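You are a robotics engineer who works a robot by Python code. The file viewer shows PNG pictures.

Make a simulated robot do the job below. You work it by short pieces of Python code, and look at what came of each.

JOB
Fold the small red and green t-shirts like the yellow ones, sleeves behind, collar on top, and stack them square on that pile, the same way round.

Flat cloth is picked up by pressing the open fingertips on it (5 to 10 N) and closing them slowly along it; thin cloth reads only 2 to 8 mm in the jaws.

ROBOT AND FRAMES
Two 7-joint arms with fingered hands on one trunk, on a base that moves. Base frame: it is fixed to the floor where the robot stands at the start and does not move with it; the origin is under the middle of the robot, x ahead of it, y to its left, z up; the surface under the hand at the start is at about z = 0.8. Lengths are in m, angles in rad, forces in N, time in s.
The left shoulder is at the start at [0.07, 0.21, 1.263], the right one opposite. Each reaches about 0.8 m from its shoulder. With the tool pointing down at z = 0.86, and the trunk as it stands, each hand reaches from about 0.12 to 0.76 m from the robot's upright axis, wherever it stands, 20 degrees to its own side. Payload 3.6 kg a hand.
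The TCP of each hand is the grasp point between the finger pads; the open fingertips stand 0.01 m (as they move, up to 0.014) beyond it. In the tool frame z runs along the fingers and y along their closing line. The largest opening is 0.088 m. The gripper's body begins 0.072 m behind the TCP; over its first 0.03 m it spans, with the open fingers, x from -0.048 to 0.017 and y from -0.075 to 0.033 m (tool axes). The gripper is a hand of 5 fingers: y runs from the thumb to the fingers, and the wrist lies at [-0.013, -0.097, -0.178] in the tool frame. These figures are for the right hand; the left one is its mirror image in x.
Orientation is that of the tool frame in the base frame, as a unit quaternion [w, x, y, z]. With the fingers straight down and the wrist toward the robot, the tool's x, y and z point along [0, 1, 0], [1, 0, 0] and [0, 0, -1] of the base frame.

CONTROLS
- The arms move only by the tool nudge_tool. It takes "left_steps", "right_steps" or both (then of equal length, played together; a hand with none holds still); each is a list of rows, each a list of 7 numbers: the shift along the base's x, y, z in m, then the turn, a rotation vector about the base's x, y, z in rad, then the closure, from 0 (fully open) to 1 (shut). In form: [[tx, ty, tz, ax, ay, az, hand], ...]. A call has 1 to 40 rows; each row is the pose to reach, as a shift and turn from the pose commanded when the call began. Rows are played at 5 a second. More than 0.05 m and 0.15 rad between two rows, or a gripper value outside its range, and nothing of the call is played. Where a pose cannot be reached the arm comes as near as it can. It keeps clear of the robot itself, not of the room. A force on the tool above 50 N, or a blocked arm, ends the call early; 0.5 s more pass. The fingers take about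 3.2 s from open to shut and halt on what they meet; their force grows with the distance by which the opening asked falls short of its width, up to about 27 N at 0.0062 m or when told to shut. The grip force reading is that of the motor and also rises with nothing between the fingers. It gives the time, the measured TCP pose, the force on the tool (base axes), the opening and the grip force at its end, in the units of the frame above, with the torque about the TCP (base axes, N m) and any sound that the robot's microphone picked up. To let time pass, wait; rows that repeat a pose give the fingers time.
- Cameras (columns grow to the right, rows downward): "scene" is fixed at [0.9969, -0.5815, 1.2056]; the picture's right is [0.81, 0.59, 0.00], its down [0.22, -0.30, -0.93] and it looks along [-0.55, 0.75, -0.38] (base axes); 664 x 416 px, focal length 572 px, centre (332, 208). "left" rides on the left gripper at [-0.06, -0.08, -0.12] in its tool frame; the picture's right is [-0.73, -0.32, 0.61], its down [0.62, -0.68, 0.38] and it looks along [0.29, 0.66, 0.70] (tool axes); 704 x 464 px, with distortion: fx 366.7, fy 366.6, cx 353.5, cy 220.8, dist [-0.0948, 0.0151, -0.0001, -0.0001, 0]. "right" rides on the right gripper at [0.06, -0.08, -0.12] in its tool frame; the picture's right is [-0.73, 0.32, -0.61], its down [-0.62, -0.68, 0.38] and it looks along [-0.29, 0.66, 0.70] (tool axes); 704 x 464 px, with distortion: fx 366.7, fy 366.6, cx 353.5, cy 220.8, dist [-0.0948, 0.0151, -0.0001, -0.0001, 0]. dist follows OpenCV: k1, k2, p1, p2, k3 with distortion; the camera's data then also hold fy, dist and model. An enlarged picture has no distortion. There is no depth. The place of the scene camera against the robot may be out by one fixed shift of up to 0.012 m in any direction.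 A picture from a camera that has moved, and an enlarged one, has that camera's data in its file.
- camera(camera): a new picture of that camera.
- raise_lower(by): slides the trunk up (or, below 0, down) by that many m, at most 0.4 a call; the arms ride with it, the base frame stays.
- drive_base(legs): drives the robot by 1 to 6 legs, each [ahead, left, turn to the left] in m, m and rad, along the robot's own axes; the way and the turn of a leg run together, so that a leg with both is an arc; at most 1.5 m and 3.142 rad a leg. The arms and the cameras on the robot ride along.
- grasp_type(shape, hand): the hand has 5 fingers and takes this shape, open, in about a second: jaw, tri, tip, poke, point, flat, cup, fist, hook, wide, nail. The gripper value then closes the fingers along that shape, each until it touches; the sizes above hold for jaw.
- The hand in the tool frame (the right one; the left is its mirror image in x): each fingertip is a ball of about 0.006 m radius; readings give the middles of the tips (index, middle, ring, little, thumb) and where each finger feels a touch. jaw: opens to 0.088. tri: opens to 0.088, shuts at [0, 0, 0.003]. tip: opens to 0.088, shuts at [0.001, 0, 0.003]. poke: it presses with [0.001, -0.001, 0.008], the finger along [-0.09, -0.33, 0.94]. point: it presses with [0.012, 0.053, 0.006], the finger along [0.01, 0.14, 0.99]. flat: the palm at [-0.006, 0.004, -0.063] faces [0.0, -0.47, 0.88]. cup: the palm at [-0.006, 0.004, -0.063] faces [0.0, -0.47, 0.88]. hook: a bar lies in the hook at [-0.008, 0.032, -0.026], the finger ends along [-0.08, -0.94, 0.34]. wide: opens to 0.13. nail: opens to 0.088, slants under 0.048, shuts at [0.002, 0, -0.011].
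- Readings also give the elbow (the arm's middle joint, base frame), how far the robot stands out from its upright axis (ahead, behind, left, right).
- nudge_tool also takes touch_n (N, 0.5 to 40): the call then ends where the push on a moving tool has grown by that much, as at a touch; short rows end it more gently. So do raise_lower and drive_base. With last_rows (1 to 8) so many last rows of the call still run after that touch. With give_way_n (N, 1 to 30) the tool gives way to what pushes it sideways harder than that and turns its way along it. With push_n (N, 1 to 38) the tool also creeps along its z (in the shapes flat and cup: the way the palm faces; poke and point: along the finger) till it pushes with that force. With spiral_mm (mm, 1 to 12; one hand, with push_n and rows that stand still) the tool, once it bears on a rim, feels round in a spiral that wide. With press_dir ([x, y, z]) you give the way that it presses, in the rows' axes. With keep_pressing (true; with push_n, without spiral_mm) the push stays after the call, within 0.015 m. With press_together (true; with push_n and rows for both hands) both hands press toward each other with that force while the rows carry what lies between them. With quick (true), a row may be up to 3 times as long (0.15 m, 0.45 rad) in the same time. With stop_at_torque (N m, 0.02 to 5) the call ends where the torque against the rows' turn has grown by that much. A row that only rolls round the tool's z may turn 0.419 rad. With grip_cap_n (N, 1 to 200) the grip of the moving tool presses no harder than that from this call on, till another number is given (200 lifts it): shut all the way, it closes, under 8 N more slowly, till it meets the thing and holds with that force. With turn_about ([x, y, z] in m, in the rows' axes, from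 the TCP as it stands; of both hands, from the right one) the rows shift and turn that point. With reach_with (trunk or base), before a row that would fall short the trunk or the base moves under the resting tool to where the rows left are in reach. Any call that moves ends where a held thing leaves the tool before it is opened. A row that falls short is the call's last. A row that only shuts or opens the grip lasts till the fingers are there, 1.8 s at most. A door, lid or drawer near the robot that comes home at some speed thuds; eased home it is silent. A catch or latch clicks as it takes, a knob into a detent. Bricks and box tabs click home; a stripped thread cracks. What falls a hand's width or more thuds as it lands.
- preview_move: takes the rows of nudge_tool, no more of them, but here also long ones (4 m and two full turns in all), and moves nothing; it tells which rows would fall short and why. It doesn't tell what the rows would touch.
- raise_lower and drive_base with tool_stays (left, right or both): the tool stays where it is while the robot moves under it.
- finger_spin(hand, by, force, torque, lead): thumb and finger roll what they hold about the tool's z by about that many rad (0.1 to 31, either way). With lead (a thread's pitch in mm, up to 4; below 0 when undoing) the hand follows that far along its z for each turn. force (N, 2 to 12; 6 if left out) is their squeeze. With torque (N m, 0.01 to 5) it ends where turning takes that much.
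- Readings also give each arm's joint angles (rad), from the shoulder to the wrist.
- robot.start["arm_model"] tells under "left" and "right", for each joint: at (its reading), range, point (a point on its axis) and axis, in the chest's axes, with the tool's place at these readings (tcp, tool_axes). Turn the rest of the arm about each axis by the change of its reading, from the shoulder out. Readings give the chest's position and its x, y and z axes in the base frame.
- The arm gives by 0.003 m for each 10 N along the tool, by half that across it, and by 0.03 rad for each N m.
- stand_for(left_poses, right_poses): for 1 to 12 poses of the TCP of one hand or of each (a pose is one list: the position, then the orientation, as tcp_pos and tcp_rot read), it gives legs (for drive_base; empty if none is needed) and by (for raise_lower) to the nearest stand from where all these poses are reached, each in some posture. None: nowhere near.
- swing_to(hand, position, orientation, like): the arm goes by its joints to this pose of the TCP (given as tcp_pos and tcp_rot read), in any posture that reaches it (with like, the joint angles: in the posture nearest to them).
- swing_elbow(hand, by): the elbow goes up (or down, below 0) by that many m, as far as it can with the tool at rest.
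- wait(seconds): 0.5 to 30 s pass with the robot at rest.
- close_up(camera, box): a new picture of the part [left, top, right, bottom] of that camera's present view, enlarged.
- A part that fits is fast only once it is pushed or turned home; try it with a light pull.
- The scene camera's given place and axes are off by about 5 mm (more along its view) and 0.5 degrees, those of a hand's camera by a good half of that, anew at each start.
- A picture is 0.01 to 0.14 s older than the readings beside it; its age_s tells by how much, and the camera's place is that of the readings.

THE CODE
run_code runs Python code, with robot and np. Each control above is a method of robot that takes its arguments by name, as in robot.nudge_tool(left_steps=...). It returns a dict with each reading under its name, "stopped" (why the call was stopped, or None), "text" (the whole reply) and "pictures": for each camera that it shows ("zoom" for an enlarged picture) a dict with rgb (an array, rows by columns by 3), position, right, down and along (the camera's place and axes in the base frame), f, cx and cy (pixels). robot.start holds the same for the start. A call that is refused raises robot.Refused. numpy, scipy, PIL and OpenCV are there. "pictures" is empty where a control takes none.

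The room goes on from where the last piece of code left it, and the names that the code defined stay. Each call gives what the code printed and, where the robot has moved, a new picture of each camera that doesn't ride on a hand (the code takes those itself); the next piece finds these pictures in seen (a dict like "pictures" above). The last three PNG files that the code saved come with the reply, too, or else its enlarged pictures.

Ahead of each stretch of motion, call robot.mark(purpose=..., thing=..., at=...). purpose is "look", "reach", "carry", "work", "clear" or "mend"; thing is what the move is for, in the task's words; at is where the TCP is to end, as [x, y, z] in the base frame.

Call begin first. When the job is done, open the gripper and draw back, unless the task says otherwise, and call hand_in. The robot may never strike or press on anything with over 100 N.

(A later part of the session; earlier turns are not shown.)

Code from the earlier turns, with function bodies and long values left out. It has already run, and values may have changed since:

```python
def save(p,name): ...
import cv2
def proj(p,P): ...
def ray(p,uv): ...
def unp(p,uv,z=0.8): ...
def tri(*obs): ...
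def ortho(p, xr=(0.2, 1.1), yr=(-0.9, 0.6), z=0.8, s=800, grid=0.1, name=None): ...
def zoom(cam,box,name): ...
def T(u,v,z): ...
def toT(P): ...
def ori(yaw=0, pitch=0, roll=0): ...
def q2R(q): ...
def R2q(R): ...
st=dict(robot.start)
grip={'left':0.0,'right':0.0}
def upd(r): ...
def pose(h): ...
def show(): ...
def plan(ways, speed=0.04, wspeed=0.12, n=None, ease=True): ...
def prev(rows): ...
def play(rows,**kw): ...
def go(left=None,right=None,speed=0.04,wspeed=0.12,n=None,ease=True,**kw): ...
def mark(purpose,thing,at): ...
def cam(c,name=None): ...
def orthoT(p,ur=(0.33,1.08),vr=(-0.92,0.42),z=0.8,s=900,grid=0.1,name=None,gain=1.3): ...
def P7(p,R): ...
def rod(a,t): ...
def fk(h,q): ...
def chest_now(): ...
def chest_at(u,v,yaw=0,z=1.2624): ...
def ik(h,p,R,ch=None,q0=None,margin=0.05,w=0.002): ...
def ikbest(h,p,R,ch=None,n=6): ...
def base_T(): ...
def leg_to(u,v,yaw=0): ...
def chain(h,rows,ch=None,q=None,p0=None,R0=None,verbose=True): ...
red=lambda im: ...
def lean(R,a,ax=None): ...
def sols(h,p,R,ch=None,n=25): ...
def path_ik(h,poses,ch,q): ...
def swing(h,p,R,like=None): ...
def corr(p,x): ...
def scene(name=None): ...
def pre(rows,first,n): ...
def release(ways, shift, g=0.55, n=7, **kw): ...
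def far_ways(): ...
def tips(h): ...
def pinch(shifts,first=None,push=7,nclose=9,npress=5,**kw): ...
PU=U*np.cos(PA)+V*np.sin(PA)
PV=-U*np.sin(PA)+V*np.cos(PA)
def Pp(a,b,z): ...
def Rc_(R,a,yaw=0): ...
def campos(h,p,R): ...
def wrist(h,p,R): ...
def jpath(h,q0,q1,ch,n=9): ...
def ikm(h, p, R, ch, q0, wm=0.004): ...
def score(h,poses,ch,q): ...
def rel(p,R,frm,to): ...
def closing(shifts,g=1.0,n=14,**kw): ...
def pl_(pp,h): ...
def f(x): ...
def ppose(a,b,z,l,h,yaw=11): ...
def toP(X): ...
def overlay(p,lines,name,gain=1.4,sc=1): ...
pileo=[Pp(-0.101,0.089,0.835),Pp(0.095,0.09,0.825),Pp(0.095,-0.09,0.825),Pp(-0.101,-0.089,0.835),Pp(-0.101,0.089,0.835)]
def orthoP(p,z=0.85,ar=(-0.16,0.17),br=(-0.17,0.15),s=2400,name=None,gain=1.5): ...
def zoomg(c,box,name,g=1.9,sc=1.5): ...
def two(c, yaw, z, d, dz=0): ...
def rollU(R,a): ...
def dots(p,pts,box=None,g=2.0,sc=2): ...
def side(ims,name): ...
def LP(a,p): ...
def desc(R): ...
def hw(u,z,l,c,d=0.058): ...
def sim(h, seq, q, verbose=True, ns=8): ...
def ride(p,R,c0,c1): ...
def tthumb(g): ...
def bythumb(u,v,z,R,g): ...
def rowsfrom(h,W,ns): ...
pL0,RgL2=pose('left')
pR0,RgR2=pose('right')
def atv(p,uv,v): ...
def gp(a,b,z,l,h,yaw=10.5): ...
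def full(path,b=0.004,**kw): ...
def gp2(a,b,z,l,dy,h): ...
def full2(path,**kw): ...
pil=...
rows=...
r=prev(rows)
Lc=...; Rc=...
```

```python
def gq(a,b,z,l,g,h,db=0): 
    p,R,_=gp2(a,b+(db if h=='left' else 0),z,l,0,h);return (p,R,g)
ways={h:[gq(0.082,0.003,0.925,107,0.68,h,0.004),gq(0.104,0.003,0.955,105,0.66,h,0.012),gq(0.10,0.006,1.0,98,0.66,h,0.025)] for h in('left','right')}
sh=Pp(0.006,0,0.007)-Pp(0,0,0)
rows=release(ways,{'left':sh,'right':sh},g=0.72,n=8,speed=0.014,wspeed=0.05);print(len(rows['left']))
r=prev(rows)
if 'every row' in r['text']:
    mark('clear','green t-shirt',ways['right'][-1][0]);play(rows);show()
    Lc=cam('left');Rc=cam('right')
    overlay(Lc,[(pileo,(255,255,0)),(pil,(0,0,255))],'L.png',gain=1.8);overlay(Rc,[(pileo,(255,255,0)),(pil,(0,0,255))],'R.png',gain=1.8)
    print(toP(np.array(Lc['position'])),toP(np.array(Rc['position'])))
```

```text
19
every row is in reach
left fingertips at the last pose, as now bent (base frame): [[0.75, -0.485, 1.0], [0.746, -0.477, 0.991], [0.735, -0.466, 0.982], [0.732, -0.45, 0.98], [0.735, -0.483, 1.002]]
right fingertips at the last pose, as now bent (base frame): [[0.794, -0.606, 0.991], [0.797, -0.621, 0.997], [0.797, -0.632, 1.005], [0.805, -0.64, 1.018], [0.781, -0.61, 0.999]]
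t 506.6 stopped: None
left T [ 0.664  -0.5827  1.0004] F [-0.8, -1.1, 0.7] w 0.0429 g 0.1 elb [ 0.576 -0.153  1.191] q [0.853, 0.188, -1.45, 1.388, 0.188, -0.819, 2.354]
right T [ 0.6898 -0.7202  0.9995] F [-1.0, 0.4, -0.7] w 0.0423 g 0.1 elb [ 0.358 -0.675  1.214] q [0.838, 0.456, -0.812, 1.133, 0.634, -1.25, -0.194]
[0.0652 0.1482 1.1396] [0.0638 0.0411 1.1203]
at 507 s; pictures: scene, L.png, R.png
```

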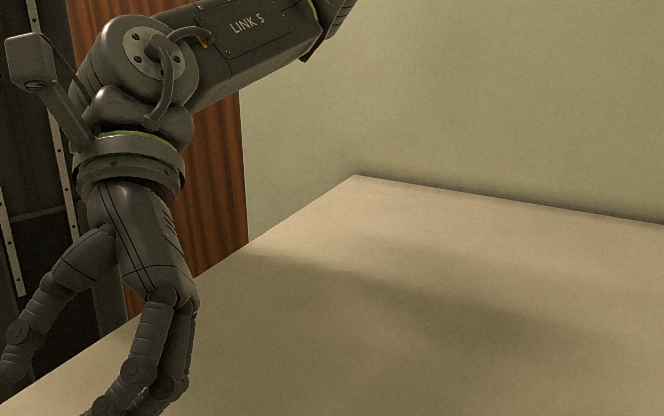

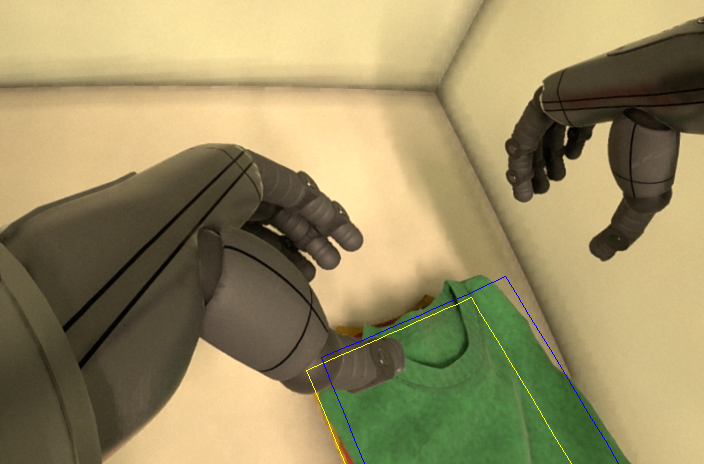

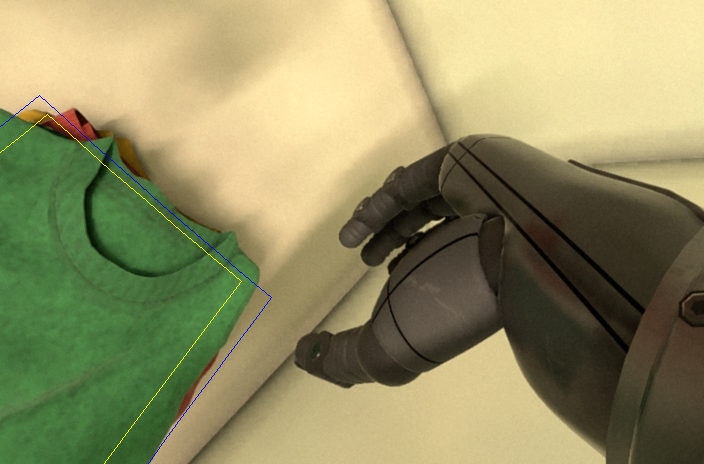

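```python
pl=Pp(-0.06,0.22,1.03);pr=Pp(-0.075,-0.025,1.06)
rows=plan({'left':[(pl,Rc_(RgL2,82,0),0.55)],'right':[(pr,Rc_(RgR2,88,10.5),0.55)]},speed=0.03)
r=prev(rows)
for h in rows: chain(h,rows[h])
if 'every row' in r['text']:
    mark('clear','green t-shirt',pr);play(rows);show()
    Lc=cam('left');Rc=cam('right')
    overlay(Lc,[(pileo,(255,255,0)),(pil,(0,0,255))],'L.png',gain=1.8);overlay(Rc,[(pileo,(255,255,0)),(pil,(0,0,255))],'R.png',gain=1.8)
    print(toP(np.array(Lc['position'])),toP(np.array(Rc['position'])))
    side([orthoP(Lc,z=0.885,s=1800),orthoP(Rc,z=0.885,s=1800)],'o1.png')
```

```text
every row is in reach
left fingertips at the last pose, as now bent (base frame): [[0.575, -0.413, 1.031], [0.576, -0.403, 1.02], [0.576, -0.392, 1.013], [0.578, -0.376, 1.01], [0.52, -0.409, 1.027]]
right fingertips at the last pose, as now bent (base frame): [[0.637, -0.633, 1.051], [0.642, -0.645, 1.054], [0.647, -0.657, 1.061], [0.653, -0.666, 1.074], [0.586, -0.652, 1.062]]
left maxerr 0.0000 q [ 0.6279  0.4034 -1.673   2.0995 -0.3612 -1.2644  2.3691] elb [ 0.5417 -0.0694  1.1506] elb v range -0.15117541074929494 -0.06936984673382478
right maxerr 0.0000 q [ 0.3044  1.1225 -0.555   2.0546  0.7818 -1.1455  0.118 ] elb [ 0.1557 -0.7597  1.257 ] elb v range -0.7596769733309252 -0.6778701865330281
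t 509.1 stopped: None
left T [ 0.4825 -0.4829  1.03  ] F [-0.6, -1.2, 0.4] w 0.057 g 0.1 elb [ 0.541 -0.068  1.151] q [0.63, 0.407, -1.672, 2.107, -0.354, -1.267, 2.37]
right T [ 0.5125 -0.7258  1.0607] F [-0.4, 0.1, -0.2] w 0.06 g 0.1 elb [ 0.156 -0.768  1.277] q [0.403, 1.187, -0.691, 2.063, 0.803, -1.089, 0.176]
[-0.1188  0.2912  1.1551] [-0.1331  0.0668  1.1735]
at 509 s; pictures: scene, L.png, R.png, o1.png
```

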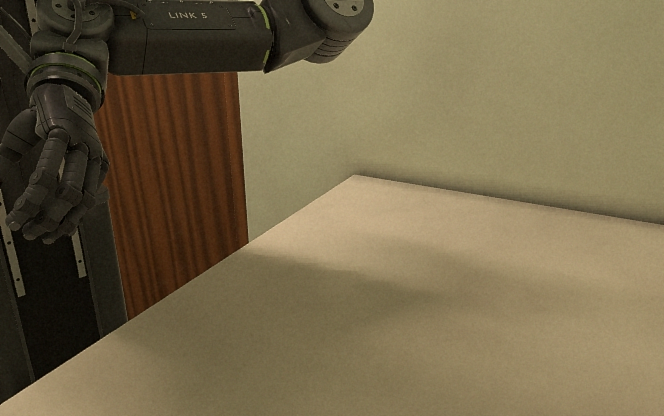

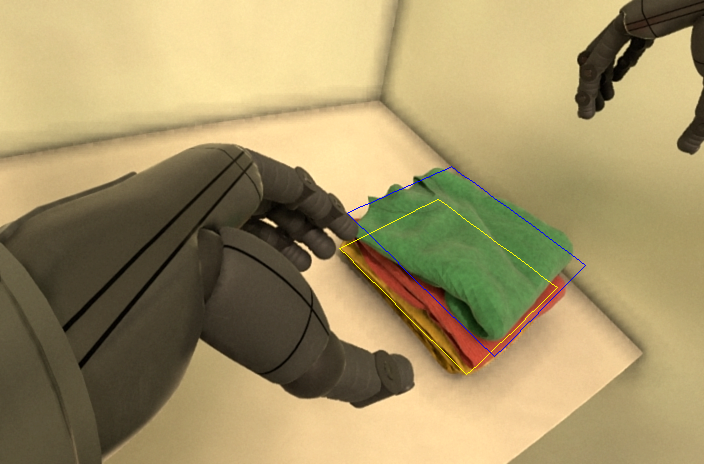

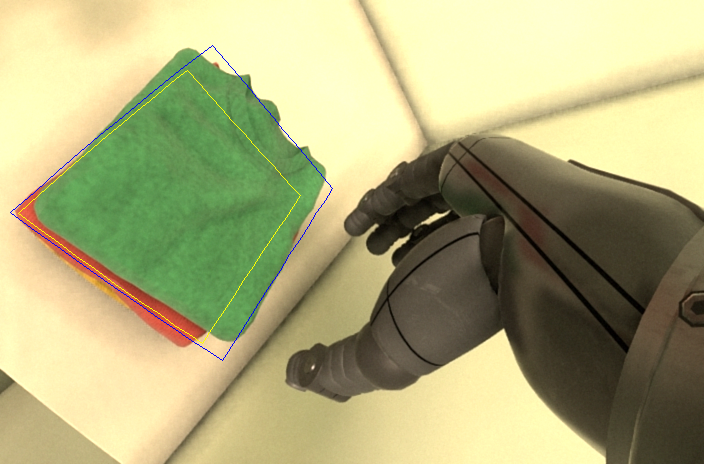

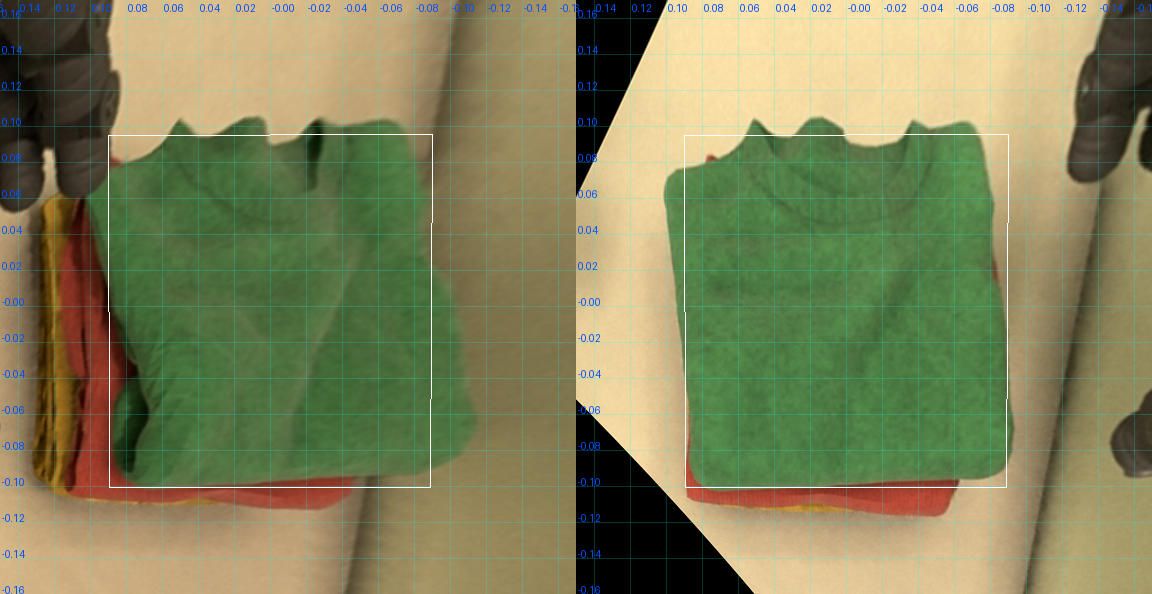

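```python
zl=zoomg('left',[320,150,610,390],'zl.png',g=1.7,sc=1.4);zr=zoomg('right',[0,30,350,370],'zr.png',g=1.5,sc=1.4)
for nm,a,b in [('g collar tip L',(370,197),(247,75)),('g collar tip R',(420,176),(304,147)),('g shoulder R',(440,167),(325,172)),('g fold R',(571,247),(236,341)),('g fold L',(490,338),(35,210)),('red fold R',(565,295),(184,347)),('red fold L',(476,368),(17,215))]:
    X,e=tri((Lc,a),(Rc,b));print(nm,np.round(toP(X),3),np.round(e,4))
```

```text
g collar tip L [0.099 0.052 0.888] [0.0002 0.0002]
g collar tip R [ 0.101 -0.035  0.884] [0.0005 0.0005]
g shoulder R [ 0.097 -0.069  0.889] [0.0006 0.0006]
g fold R [-0.088 -0.084  0.895] [0.003 0.003]
g fold L [-0.097  0.081  0.889] [0.0018 0.0018]
red fold R [-0.113 -0.069  0.85 ] [0.0001 0.0001]
red fold L [-0.104  0.088  0.852] [0.0006 0.0006]
at 509 s; pictures: zl.png, zr.png
```

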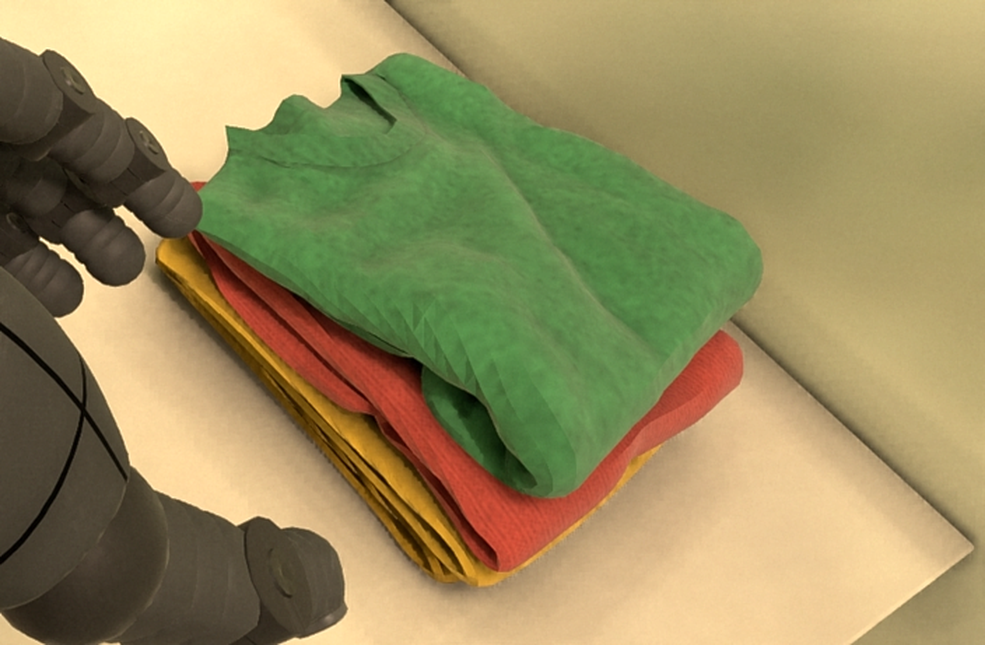

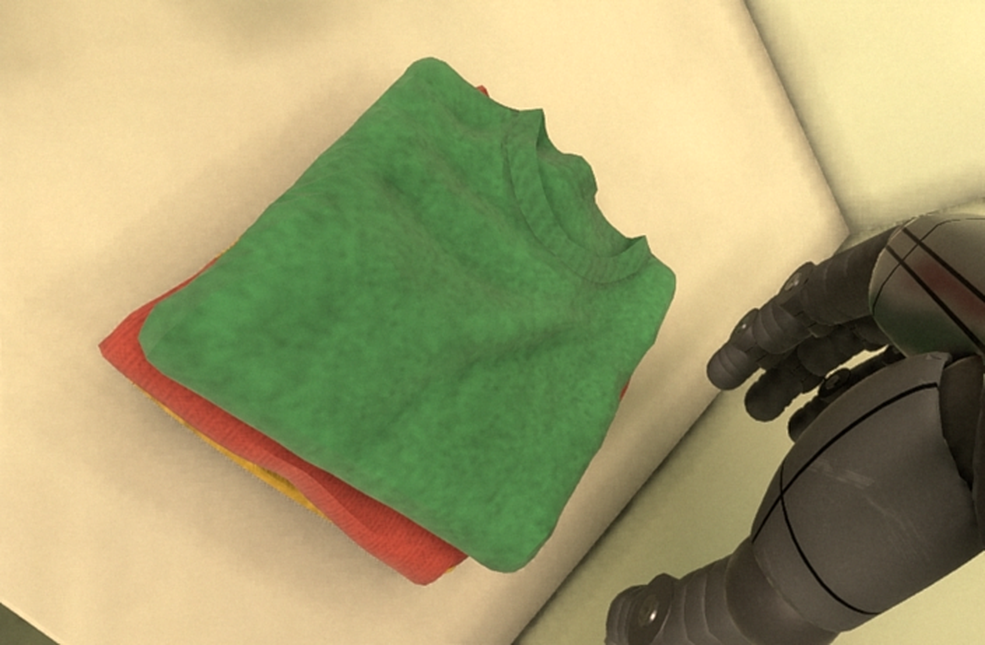

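```python
def oP(p,z,s=1500):
    a,b=np.meshgrid(np.arange(int(0.24*s)),np.arange(int(0.26*s)))
    P=Pp(0,0,z)+(0.13-b/s)[...,None]*PU+(0.12-a/s)[...,None]*PV
    m=proj(p,P).astype(np.float32);g=p['rgb'][...,1].astype(np.float32)
    im=cv2.remap(g,m[...,0],m[...,1],cv2.INTER_CUBIC);im=np.log(np.maximum(im,1))
    return cv2.GaussianBlur(im,(0,0),1.5)-cv2.GaussianBlur(im,(0,0),6)
zz=np.arange(0.86,0.94,0.001);sc=[]
for z in zz:
    A=oP(zl,z);B=oP(zr,z);G=lambda x:cv2.GaussianBlur(x,(0,0),11)
    sc.append(G(A*B)/np.sqrt(G(A*A)*G(B*B)+1e-12))
sc=np.array(sc);H=zz[sc.argmax(0)];Q=sc.max(0)
np.set_printoptions(linewidth=200)
for a in np.arange(0.08,-0.091,-0.02):
    print('%5.2f'%a,' '.join(('%.3f'%H[int((0.13-a)*1500),int((0.12-b)*1500)] if Q[int((0.13-a)*1500),int((0.12-b)*1500)]>0.45 else '  -  ') for b in np.arange(0.07,-0.071,-0.02)))
```

```text
0.08   -   0.884 0.931   -     -   0.878 0.880   -  
 0.06 0.888 0.894   -     -     -     -     -     -  
 0.04 0.895 0.894 0.896 0.897 0.896 0.927 0.888 0.896
 0.02 0.904 0.901 0.900 0.898 0.899   -   0.893 0.922
-0.00 0.905 0.901 0.899   -     -   0.900 0.897   -  
-0.02 0.939   -     -   0.912   -   0.901   -   0.909
-0.04 0.922   -   0.915   -   0.904 0.906 0.908   -  
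-0.06   -   0.918   -     -   0.904 0.906 0.908   -  
-0.08   -     -   0.872 0.870 0.868 0.866 0.863 0.863
at 509 s; pictures: none, as the robot has not moved
```

```python
mark('work','green t-shirt',Pp(-0.045,0.02,0.88))
upd(robot.grasp_type(shape='flat',hand='left'));grip['left']=0
Rf=ori(-68,28);palm=np.array([0.006,0.004,-0.063])
ft=np.array(st['left_fingertips']);print(ft)
def fp(a,b,z,R=Rf): return Pp(a,b,z)-R.apply(palm)
p=fp(-0.05,0.06,0.90)
print('tips',np.round([toP(x) for x in p+Rf.apply(ft)],3),'cam',toP(p+Rf.apply([-0.06,-0.08,-0.12])),'wrist',toP(p+Rf.apply([0.013,-0.097,-0.178])))
rows=plan({'left':[(fp(-0.053,0.085,0.975),Rf,0),(fp(-0.05,0.06,0.935),Rf,0),(fp(-0.05,0.06,0.87),Rf,0)]},speed=0.025)
r=prev(rows);chain('left',rows['left']);Rc=cam('right','R.png')
```

```text
[[-0.0098  0.0785 -0.0174]
 [ 0.0091  0.0849 -0.0111]
 [ 0.0263  0.0797 -0.0185]
 [ 0.0447  0.0587 -0.0252]
 [-0.0402  0.0432 -0.0374]]
tips [[-0.048 -0.029  0.895]
 [-0.028 -0.033  0.892]
 [-0.013 -0.022  0.896]
 [ 0.001  0.003  0.892]
 [-0.086  0.005  0.896]] cam [-0.1348  0.1457  0.9109] wrist [-0.0717  0.2017  0.9541]
left hand would fall short: row 14, 15, 16, 17, 18 (row 14: the arm would meet the robot's body; short by 0.012 m and 0.0 rad; the last pose is in reach with the trunk moved by -0.15 m; with reach_with the robot looks for a place from which the rows are in reach)
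left fingertips at the last pose, as now bent (base frame): [[0.64, -0.638, 0.865], [0.66, -0.636, 0.862], [0.672, -0.621, 0.866], [0.677, -0.593, 0.862], [0.594, -0.619, 0.867]]
left maxerr 0.0338 q [ 0.5345 -0.3814 -1.5726  0.3538 -1.6211 -0.3053  2.4838] elb [ 0.4246 -0.2762  1.1542] elb v range -0.27982291973768697 -0.072776724192686
at 510 s; pictures: scene, R.png
```

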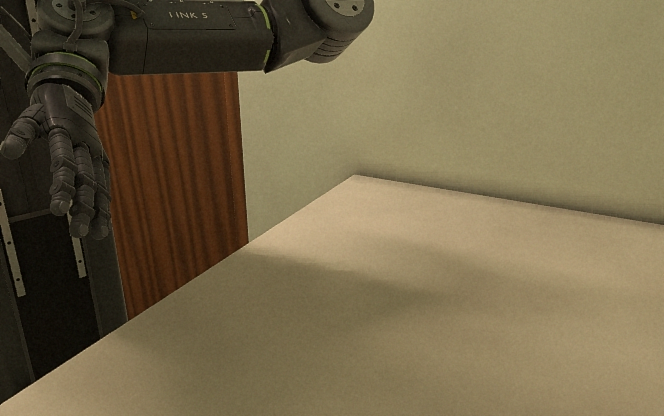

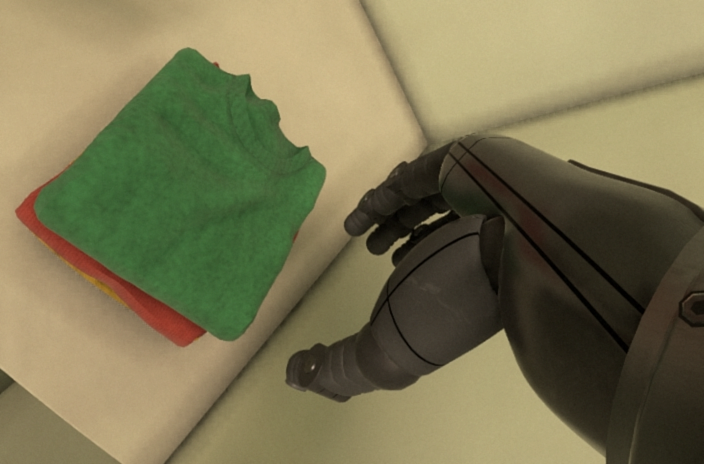

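```python
Rf=ori(-66,31)
rows=plan({'left':[(fp(-0.048,0.058,0.965,Rf),Rf,0)]},speed=0.025)
r=prev(rows);o=chain('left',rows['left'])
if 'every row' in r['text']:
    play(rows);show()
    upd(robot.raise_lower(by=-0.095,touch_n=6));show();print(st['text'][:300])
    p,R=pose('left');print('palm',toP(p+R.apply(palm)),np.round([toP(x) for x in p+R.apply(np.array(st['left_fingertips']))],3))
    Rc=cam('right','R.png');Lc=cam('left','L.png')
```

```text
every row is in reach
left fingertips at the last pose, as now bent (base frame): [[0.646, -0.638, 0.964], [0.666, -0.636, 0.962], [0.677, -0.62, 0.965], [0.681, -0.592, 0.961], [0.598, -0.621, 0.964]]
left maxerr 0.0000 q [ 0.8211 -0.2754 -2.0152  0.8157 -0.6606 -0.5908  2.0669] elb [ 0.495  -0.2693  1.1845] elb v range -0.269307340108909 -0.0727541324023105
t 513.2 stopped: None
left T [ 0.5302 -0.669   0.9085] F [0.3, -0.8, 0.3] w 0.0 g 0.1 elb [ 0.483 -0.251  1.163] q [0.7, -0.227, -1.754, 0.838, -0.796, -0.513, 1.881]
right T [ 0.5128 -0.7259  1.0607] F [-0.9, 0.3, 0.1] w 0.06 g 0.0 elb [ 0.156 -0.768  1.277] q [0.405, 1.183, -0.693, 2.065, 0.801, -1.094, 0.18]
t 519.7 stopped: the force on the tool changed by as much as was asked; the commanded pose is now the measured one
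left T [ 0.5299 -0.6695  0.8182] F [-0.5, -0.4, 5.5] w 0.0807 g 0.0 elb [ 0.484 -0.251  1.071] q [0.703, -0.225, -1.752, 0.846, -0.782, -0.517, 1.869]
right T [ 0.5127 -0.7261  0.9674] F [-1.6, 0.4, -0.5] w 0.06 g 0.1 elb [ 0.158 -0.767  1.183] q [0.405, 1.182, -0.691, 2.059, 0.801, -1.093, 0.175]
time_s: 519.7
left_tcp_pos: [0.622, -0.5849, 0.8182]
left_tcp_rot: [0.259, 0.925, 0.268, 0.073]
left_ft_force: [-0.5, -0.4, 5.5]
left_torque: [0.09, 0.01, 0.1]
left_width: 0.0807
left_grip_force: 0.0
left_shape: flat
left_fingertips: [[-0.0102, 0.0814, -0.0207], [0.0089, 0.0888, -0.016], [0.0278, 0.
palm [-0.0486  0.0576  0.8741] [[-0.044 -0.032  0.878]
 [-0.023 -0.036  0.878]
 [-0.007 -0.024  0.878]
 [ 0.007  0.001  0.879]
 [-0.076  0.     0.878]]
at 520 s; pictures: scene, R.png, L.png
```

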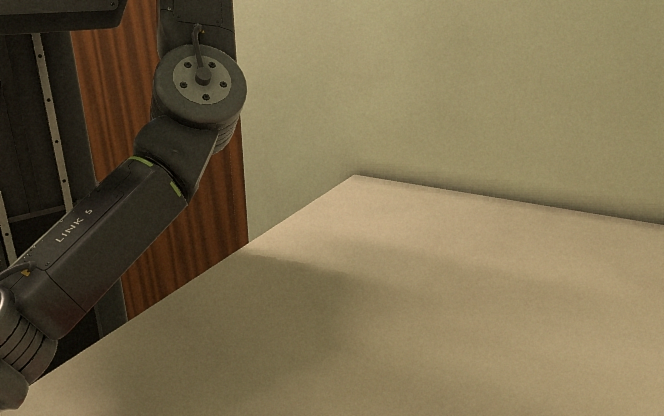

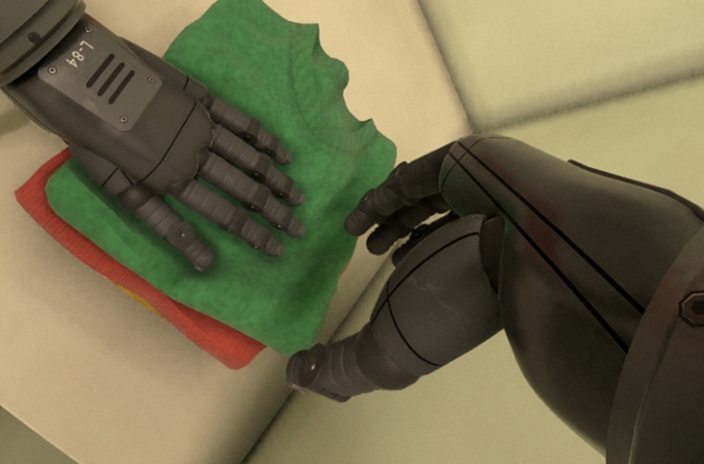

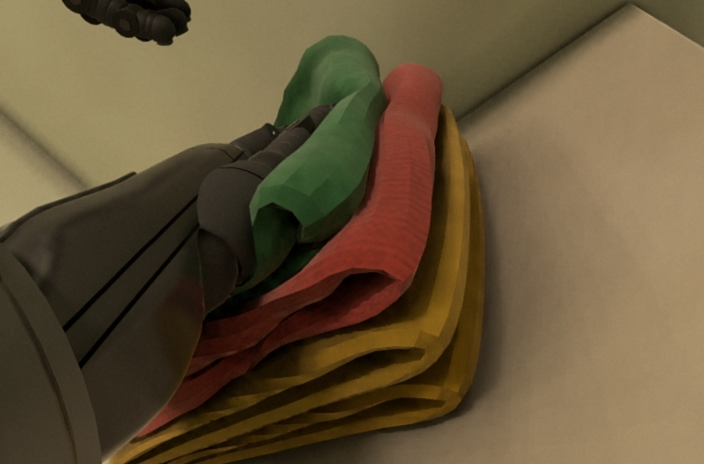

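```python
mark('clear','green t-shirt',Pp(-0.06,0.22,1.0))
upd(robot.raise_lower(by=0.093))
rows=plan({'left':[(Pp(-0.06,0.22,1.0),ori(-52,14),0)]},speed=0.03)
r=prev(rows)
if 'every row' in r['text']: play(rows)
show()
Lc=cam('left');Rc=cam('right')
overlay(Lc,[(pileo,(255,255,0)),(pil,(0,0,255))],'L.png',gain=1.8)
zr=zoomg('right',[0,30,350,370],'zr.png',g=1.5,sc=1.4)
side([orthoP(Lc,z=0.885,s=1800),orthoP(Rc,z=0.885,s=1800)],'o1.png')
```

```text
every row is in reach
left fingertips at the last pose, as now bent (base frame): [[0.595, -0.465, 1.041], [0.615, -0.457, 1.038], [0.622, -0.438, 1.04], [0.619, -0.41, 1.046], [0.551, -0.456, 1.051]]
t 524.6 stopped: None
left T [ 0.4833 -0.4822  1.001 ] F [0.1, -0.8, -0.1] w 0.0 g 0.1 elb [ 0.541 -0.104  1.149] q [0.656, 0.293, -1.646, 2.023, -0.204, -1.34, 1.262]
right T [ 0.5131 -0.7262  1.0605] F [-1.0, 0.1, -0.7] w 0.06 g 0.1 elb [ 0.157 -0.768  1.277] q [0.407, 1.183, -0.693, 2.059, 0.803, -1.091, 0.175]
at 525 s; pictures: scene, L.png, zr.png, o1.png
```

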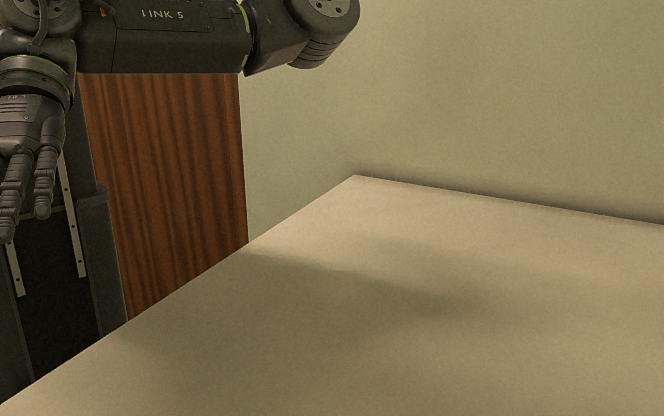

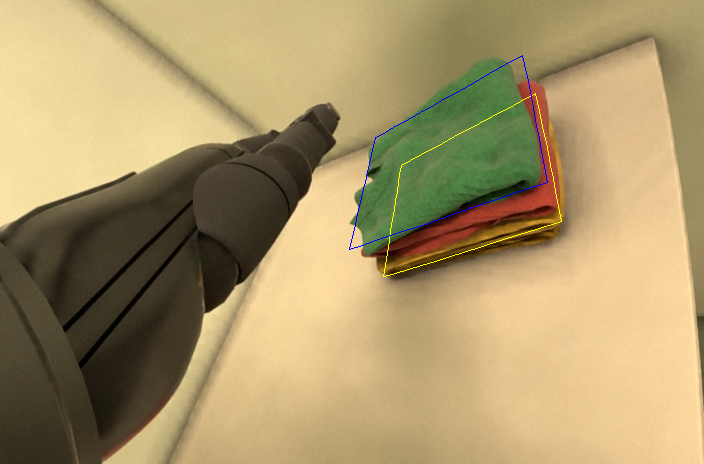

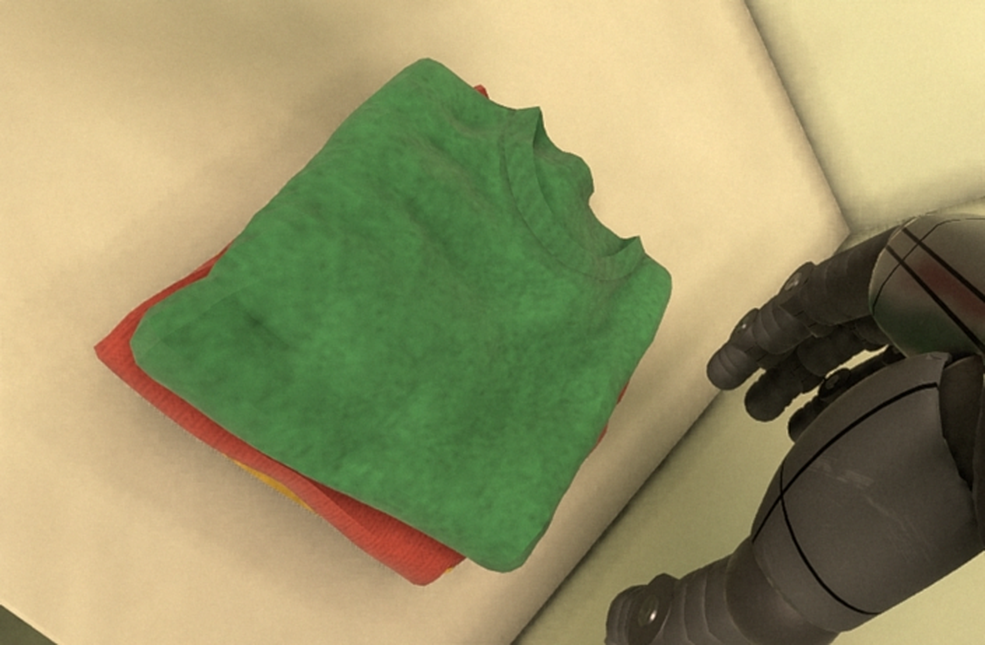

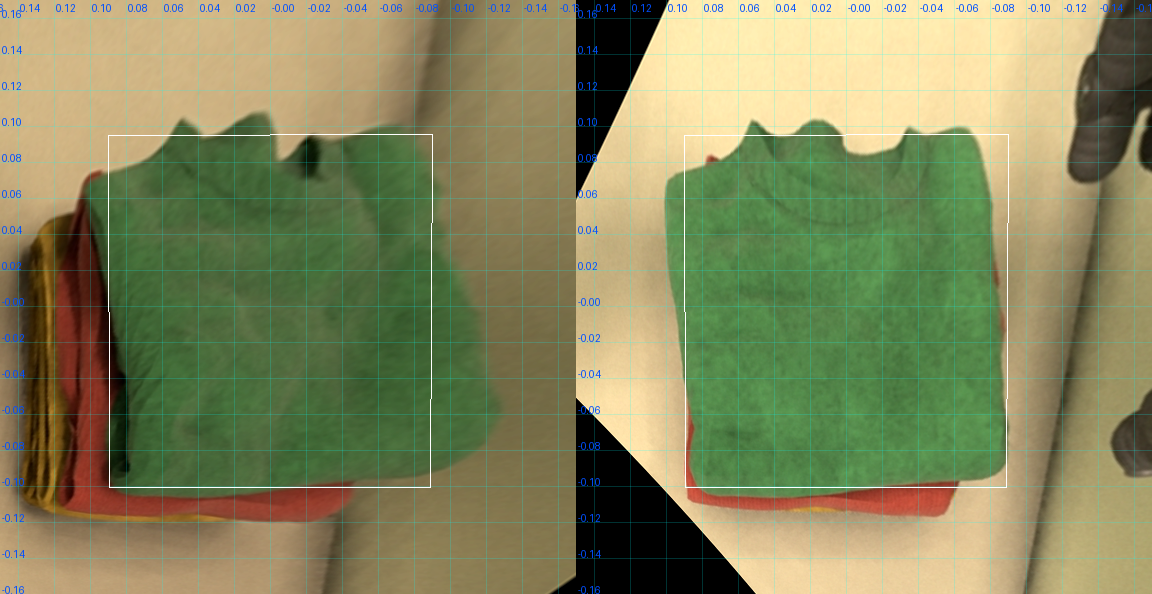

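```python
zl=zoomg('left',[330,40,590,290],'zl.png',g=1.8,sc=1.4)
sc=[]
for z in zz:
    A=oP(zl,z);B=oP(zr,z);G=lambda x:cv2.GaussianBlur(x,(0,0),14)
    sc.append(G(A*B)/np.sqrt(G(A*A)*G(B*B)+1e-12))
sc=np.array(sc);H=zz[sc.argmax(0)];Q=sc.max(0)
for a in np.arange(0.08,-0.091,-0.02):
    print('%5.2f'%a,' '.join(('%.3f'%H[int((0.13-a)*1500),int((0.12-b)*1500)] if Q[int((0.13-a)*1500),int((0.12-b)*1500)]>0.4 else '  -  ') for b in np.arange(0.07,-0.071,-0.02)))
```

```text
0.08   -   0.886 0.887   -   0.911 0.879   -     -  
 0.06 0.899   -     -     -     -     -     -     -  
 0.04 0.895 0.896 0.896   -     -     -   0.893   -  
 0.02   -     -   0.899 0.898 0.899   -   0.897   -  
-0.00 0.904 0.903 0.897 0.895 0.896 0.895 0.895   -  
-0.02 0.907 0.906   -     -     -   0.894 0.895   -  
-0.04 0.912   -   0.906   -     -   0.894   -     -  
-0.06   -   0.901   -     -   0.898   -     -     -  
-0.08 0.890 0.900 0.899 0.894 0.895 0.884 0.877   -
at 525 s; pictures: zl.png
```

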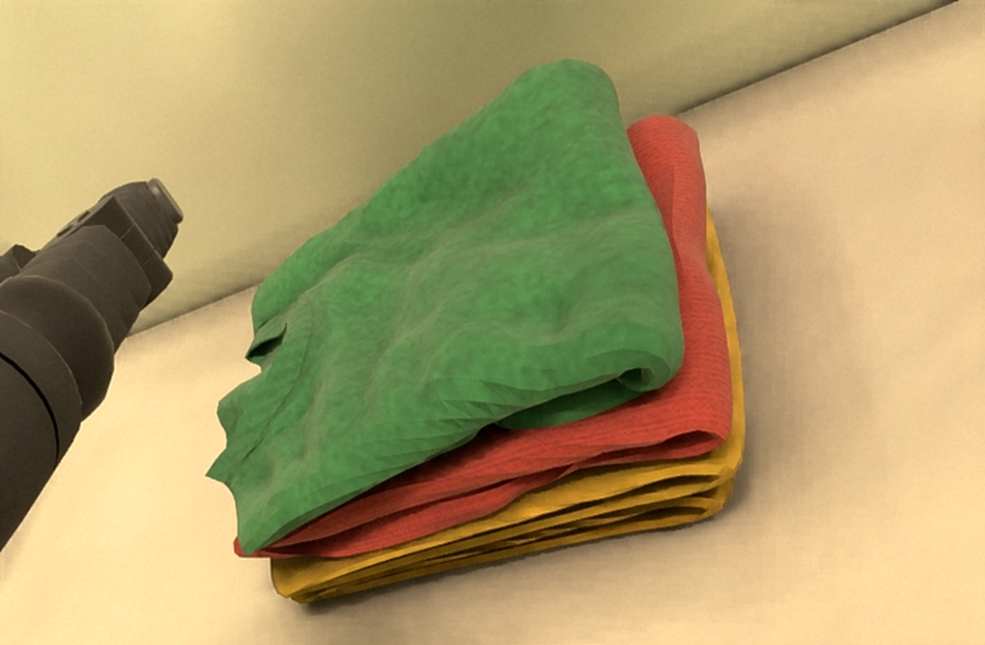

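```python
p,R=pose('right')
rows=plan({'right':[(p+T(-0.02,0.05,0.0),Rc_(RgR2,80,5),0)]},n=10)
r=prev(rows);chain('right',rows['right'])
if 'every row' in r['text']:
    mark('clear','pile of t-shirts',p+T(-0.19,0.12,0));play(rows);show()
    upd(robot.drive_base(legs=[[-0.18,0,0]]));upd(robot.wait(seconds=2));show();print(base_T())
    Lc=cam('left','L.png');Rc=cam('right','R.png')
```

```text
every row is in reach
right fingertips at the last pose, as now bent (base frame): [[0.62, -0.587, 1.054], [0.623, -0.6, 1.059], [0.625, -0.613, 1.065], [0.628, -0.622, 1.078], [0.552, -0.604, 1.058]]
right maxerr 0.0000 q [ 0.2295  1.2117 -0.6645  2.2725  0.5065 -1.0674  0.5341] elb [ 0.1339 -0.7638  1.2735] elb v range -0.7679581965799844 -0.7637970627057854
t 527.1 stopped: None
left T [ 0.4836 -0.4823  1.0011] F [-0.2, -0.8, 0.1] w 0.0 g 0.1 elb [ 0.541 -0.104  1.15 ] q [0.658, 0.291, -1.646, 2.021, -0.202, -1.34, 1.262]
right T [ 0.4928 -0.6758  1.0608] F [-0.6, -0.3, -0.2] w 0.1293 g 0.1 elb [ 0.133 -0.764  1.276] q [0.223, 1.222, -0.663, 2.285, 0.504, -1.066, 0.543]
t 530.8 stopped: None
left T [ 0.3173 -0.4152  1.0012] F [0.2, -0.5, 0.5] w 0.0 g 0.1 elb [ 0.374 -0.037  1.15 ] q [0.658, 0.293, -1.646, 2.023, -0.202, -1.34, 1.262]
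right T [ 0.3268 -0.6092  1.0603] F [-0.6, -0.1, -1.1] w 0.1296 g 0.0 elb [-0.033 -0.697  1.276] q [0.225, 1.22, -0.663, 2.283, 0.506, -1.065, 0.539]
(np.float64(0.03875382671003377), np.float64(-0.20031013682619428), np.float64(-21.578029288008935))
at 531 s; pictures: scene, L.png, R.png
```

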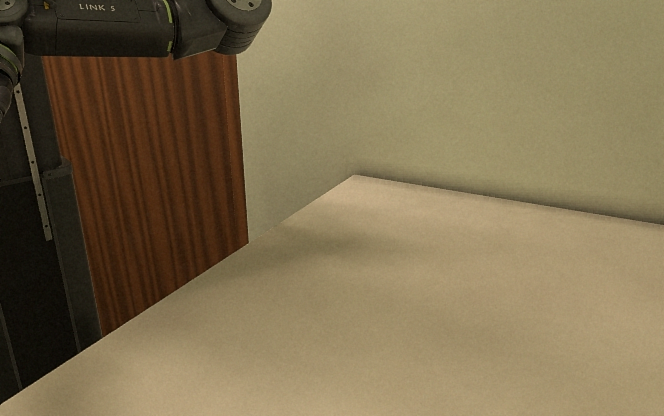

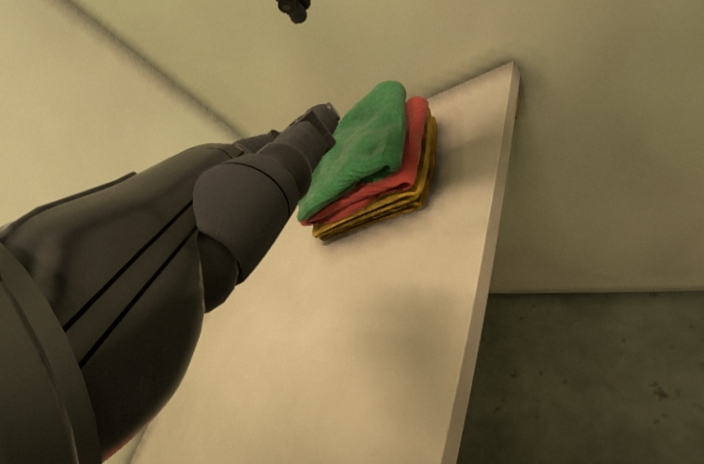

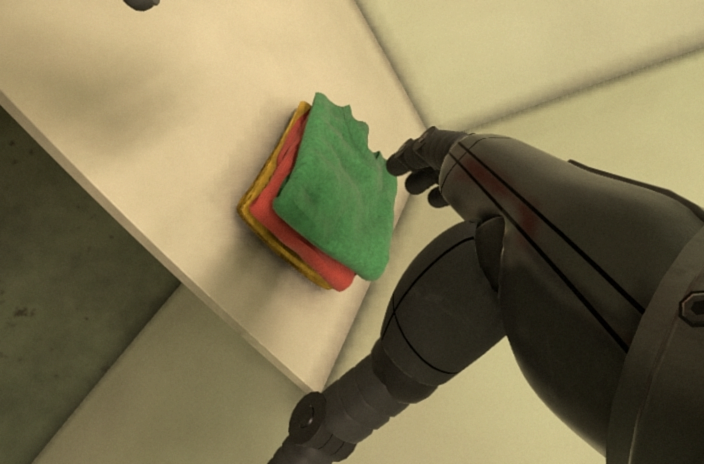

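Request:
hand_in()

```text
Handed in.
```

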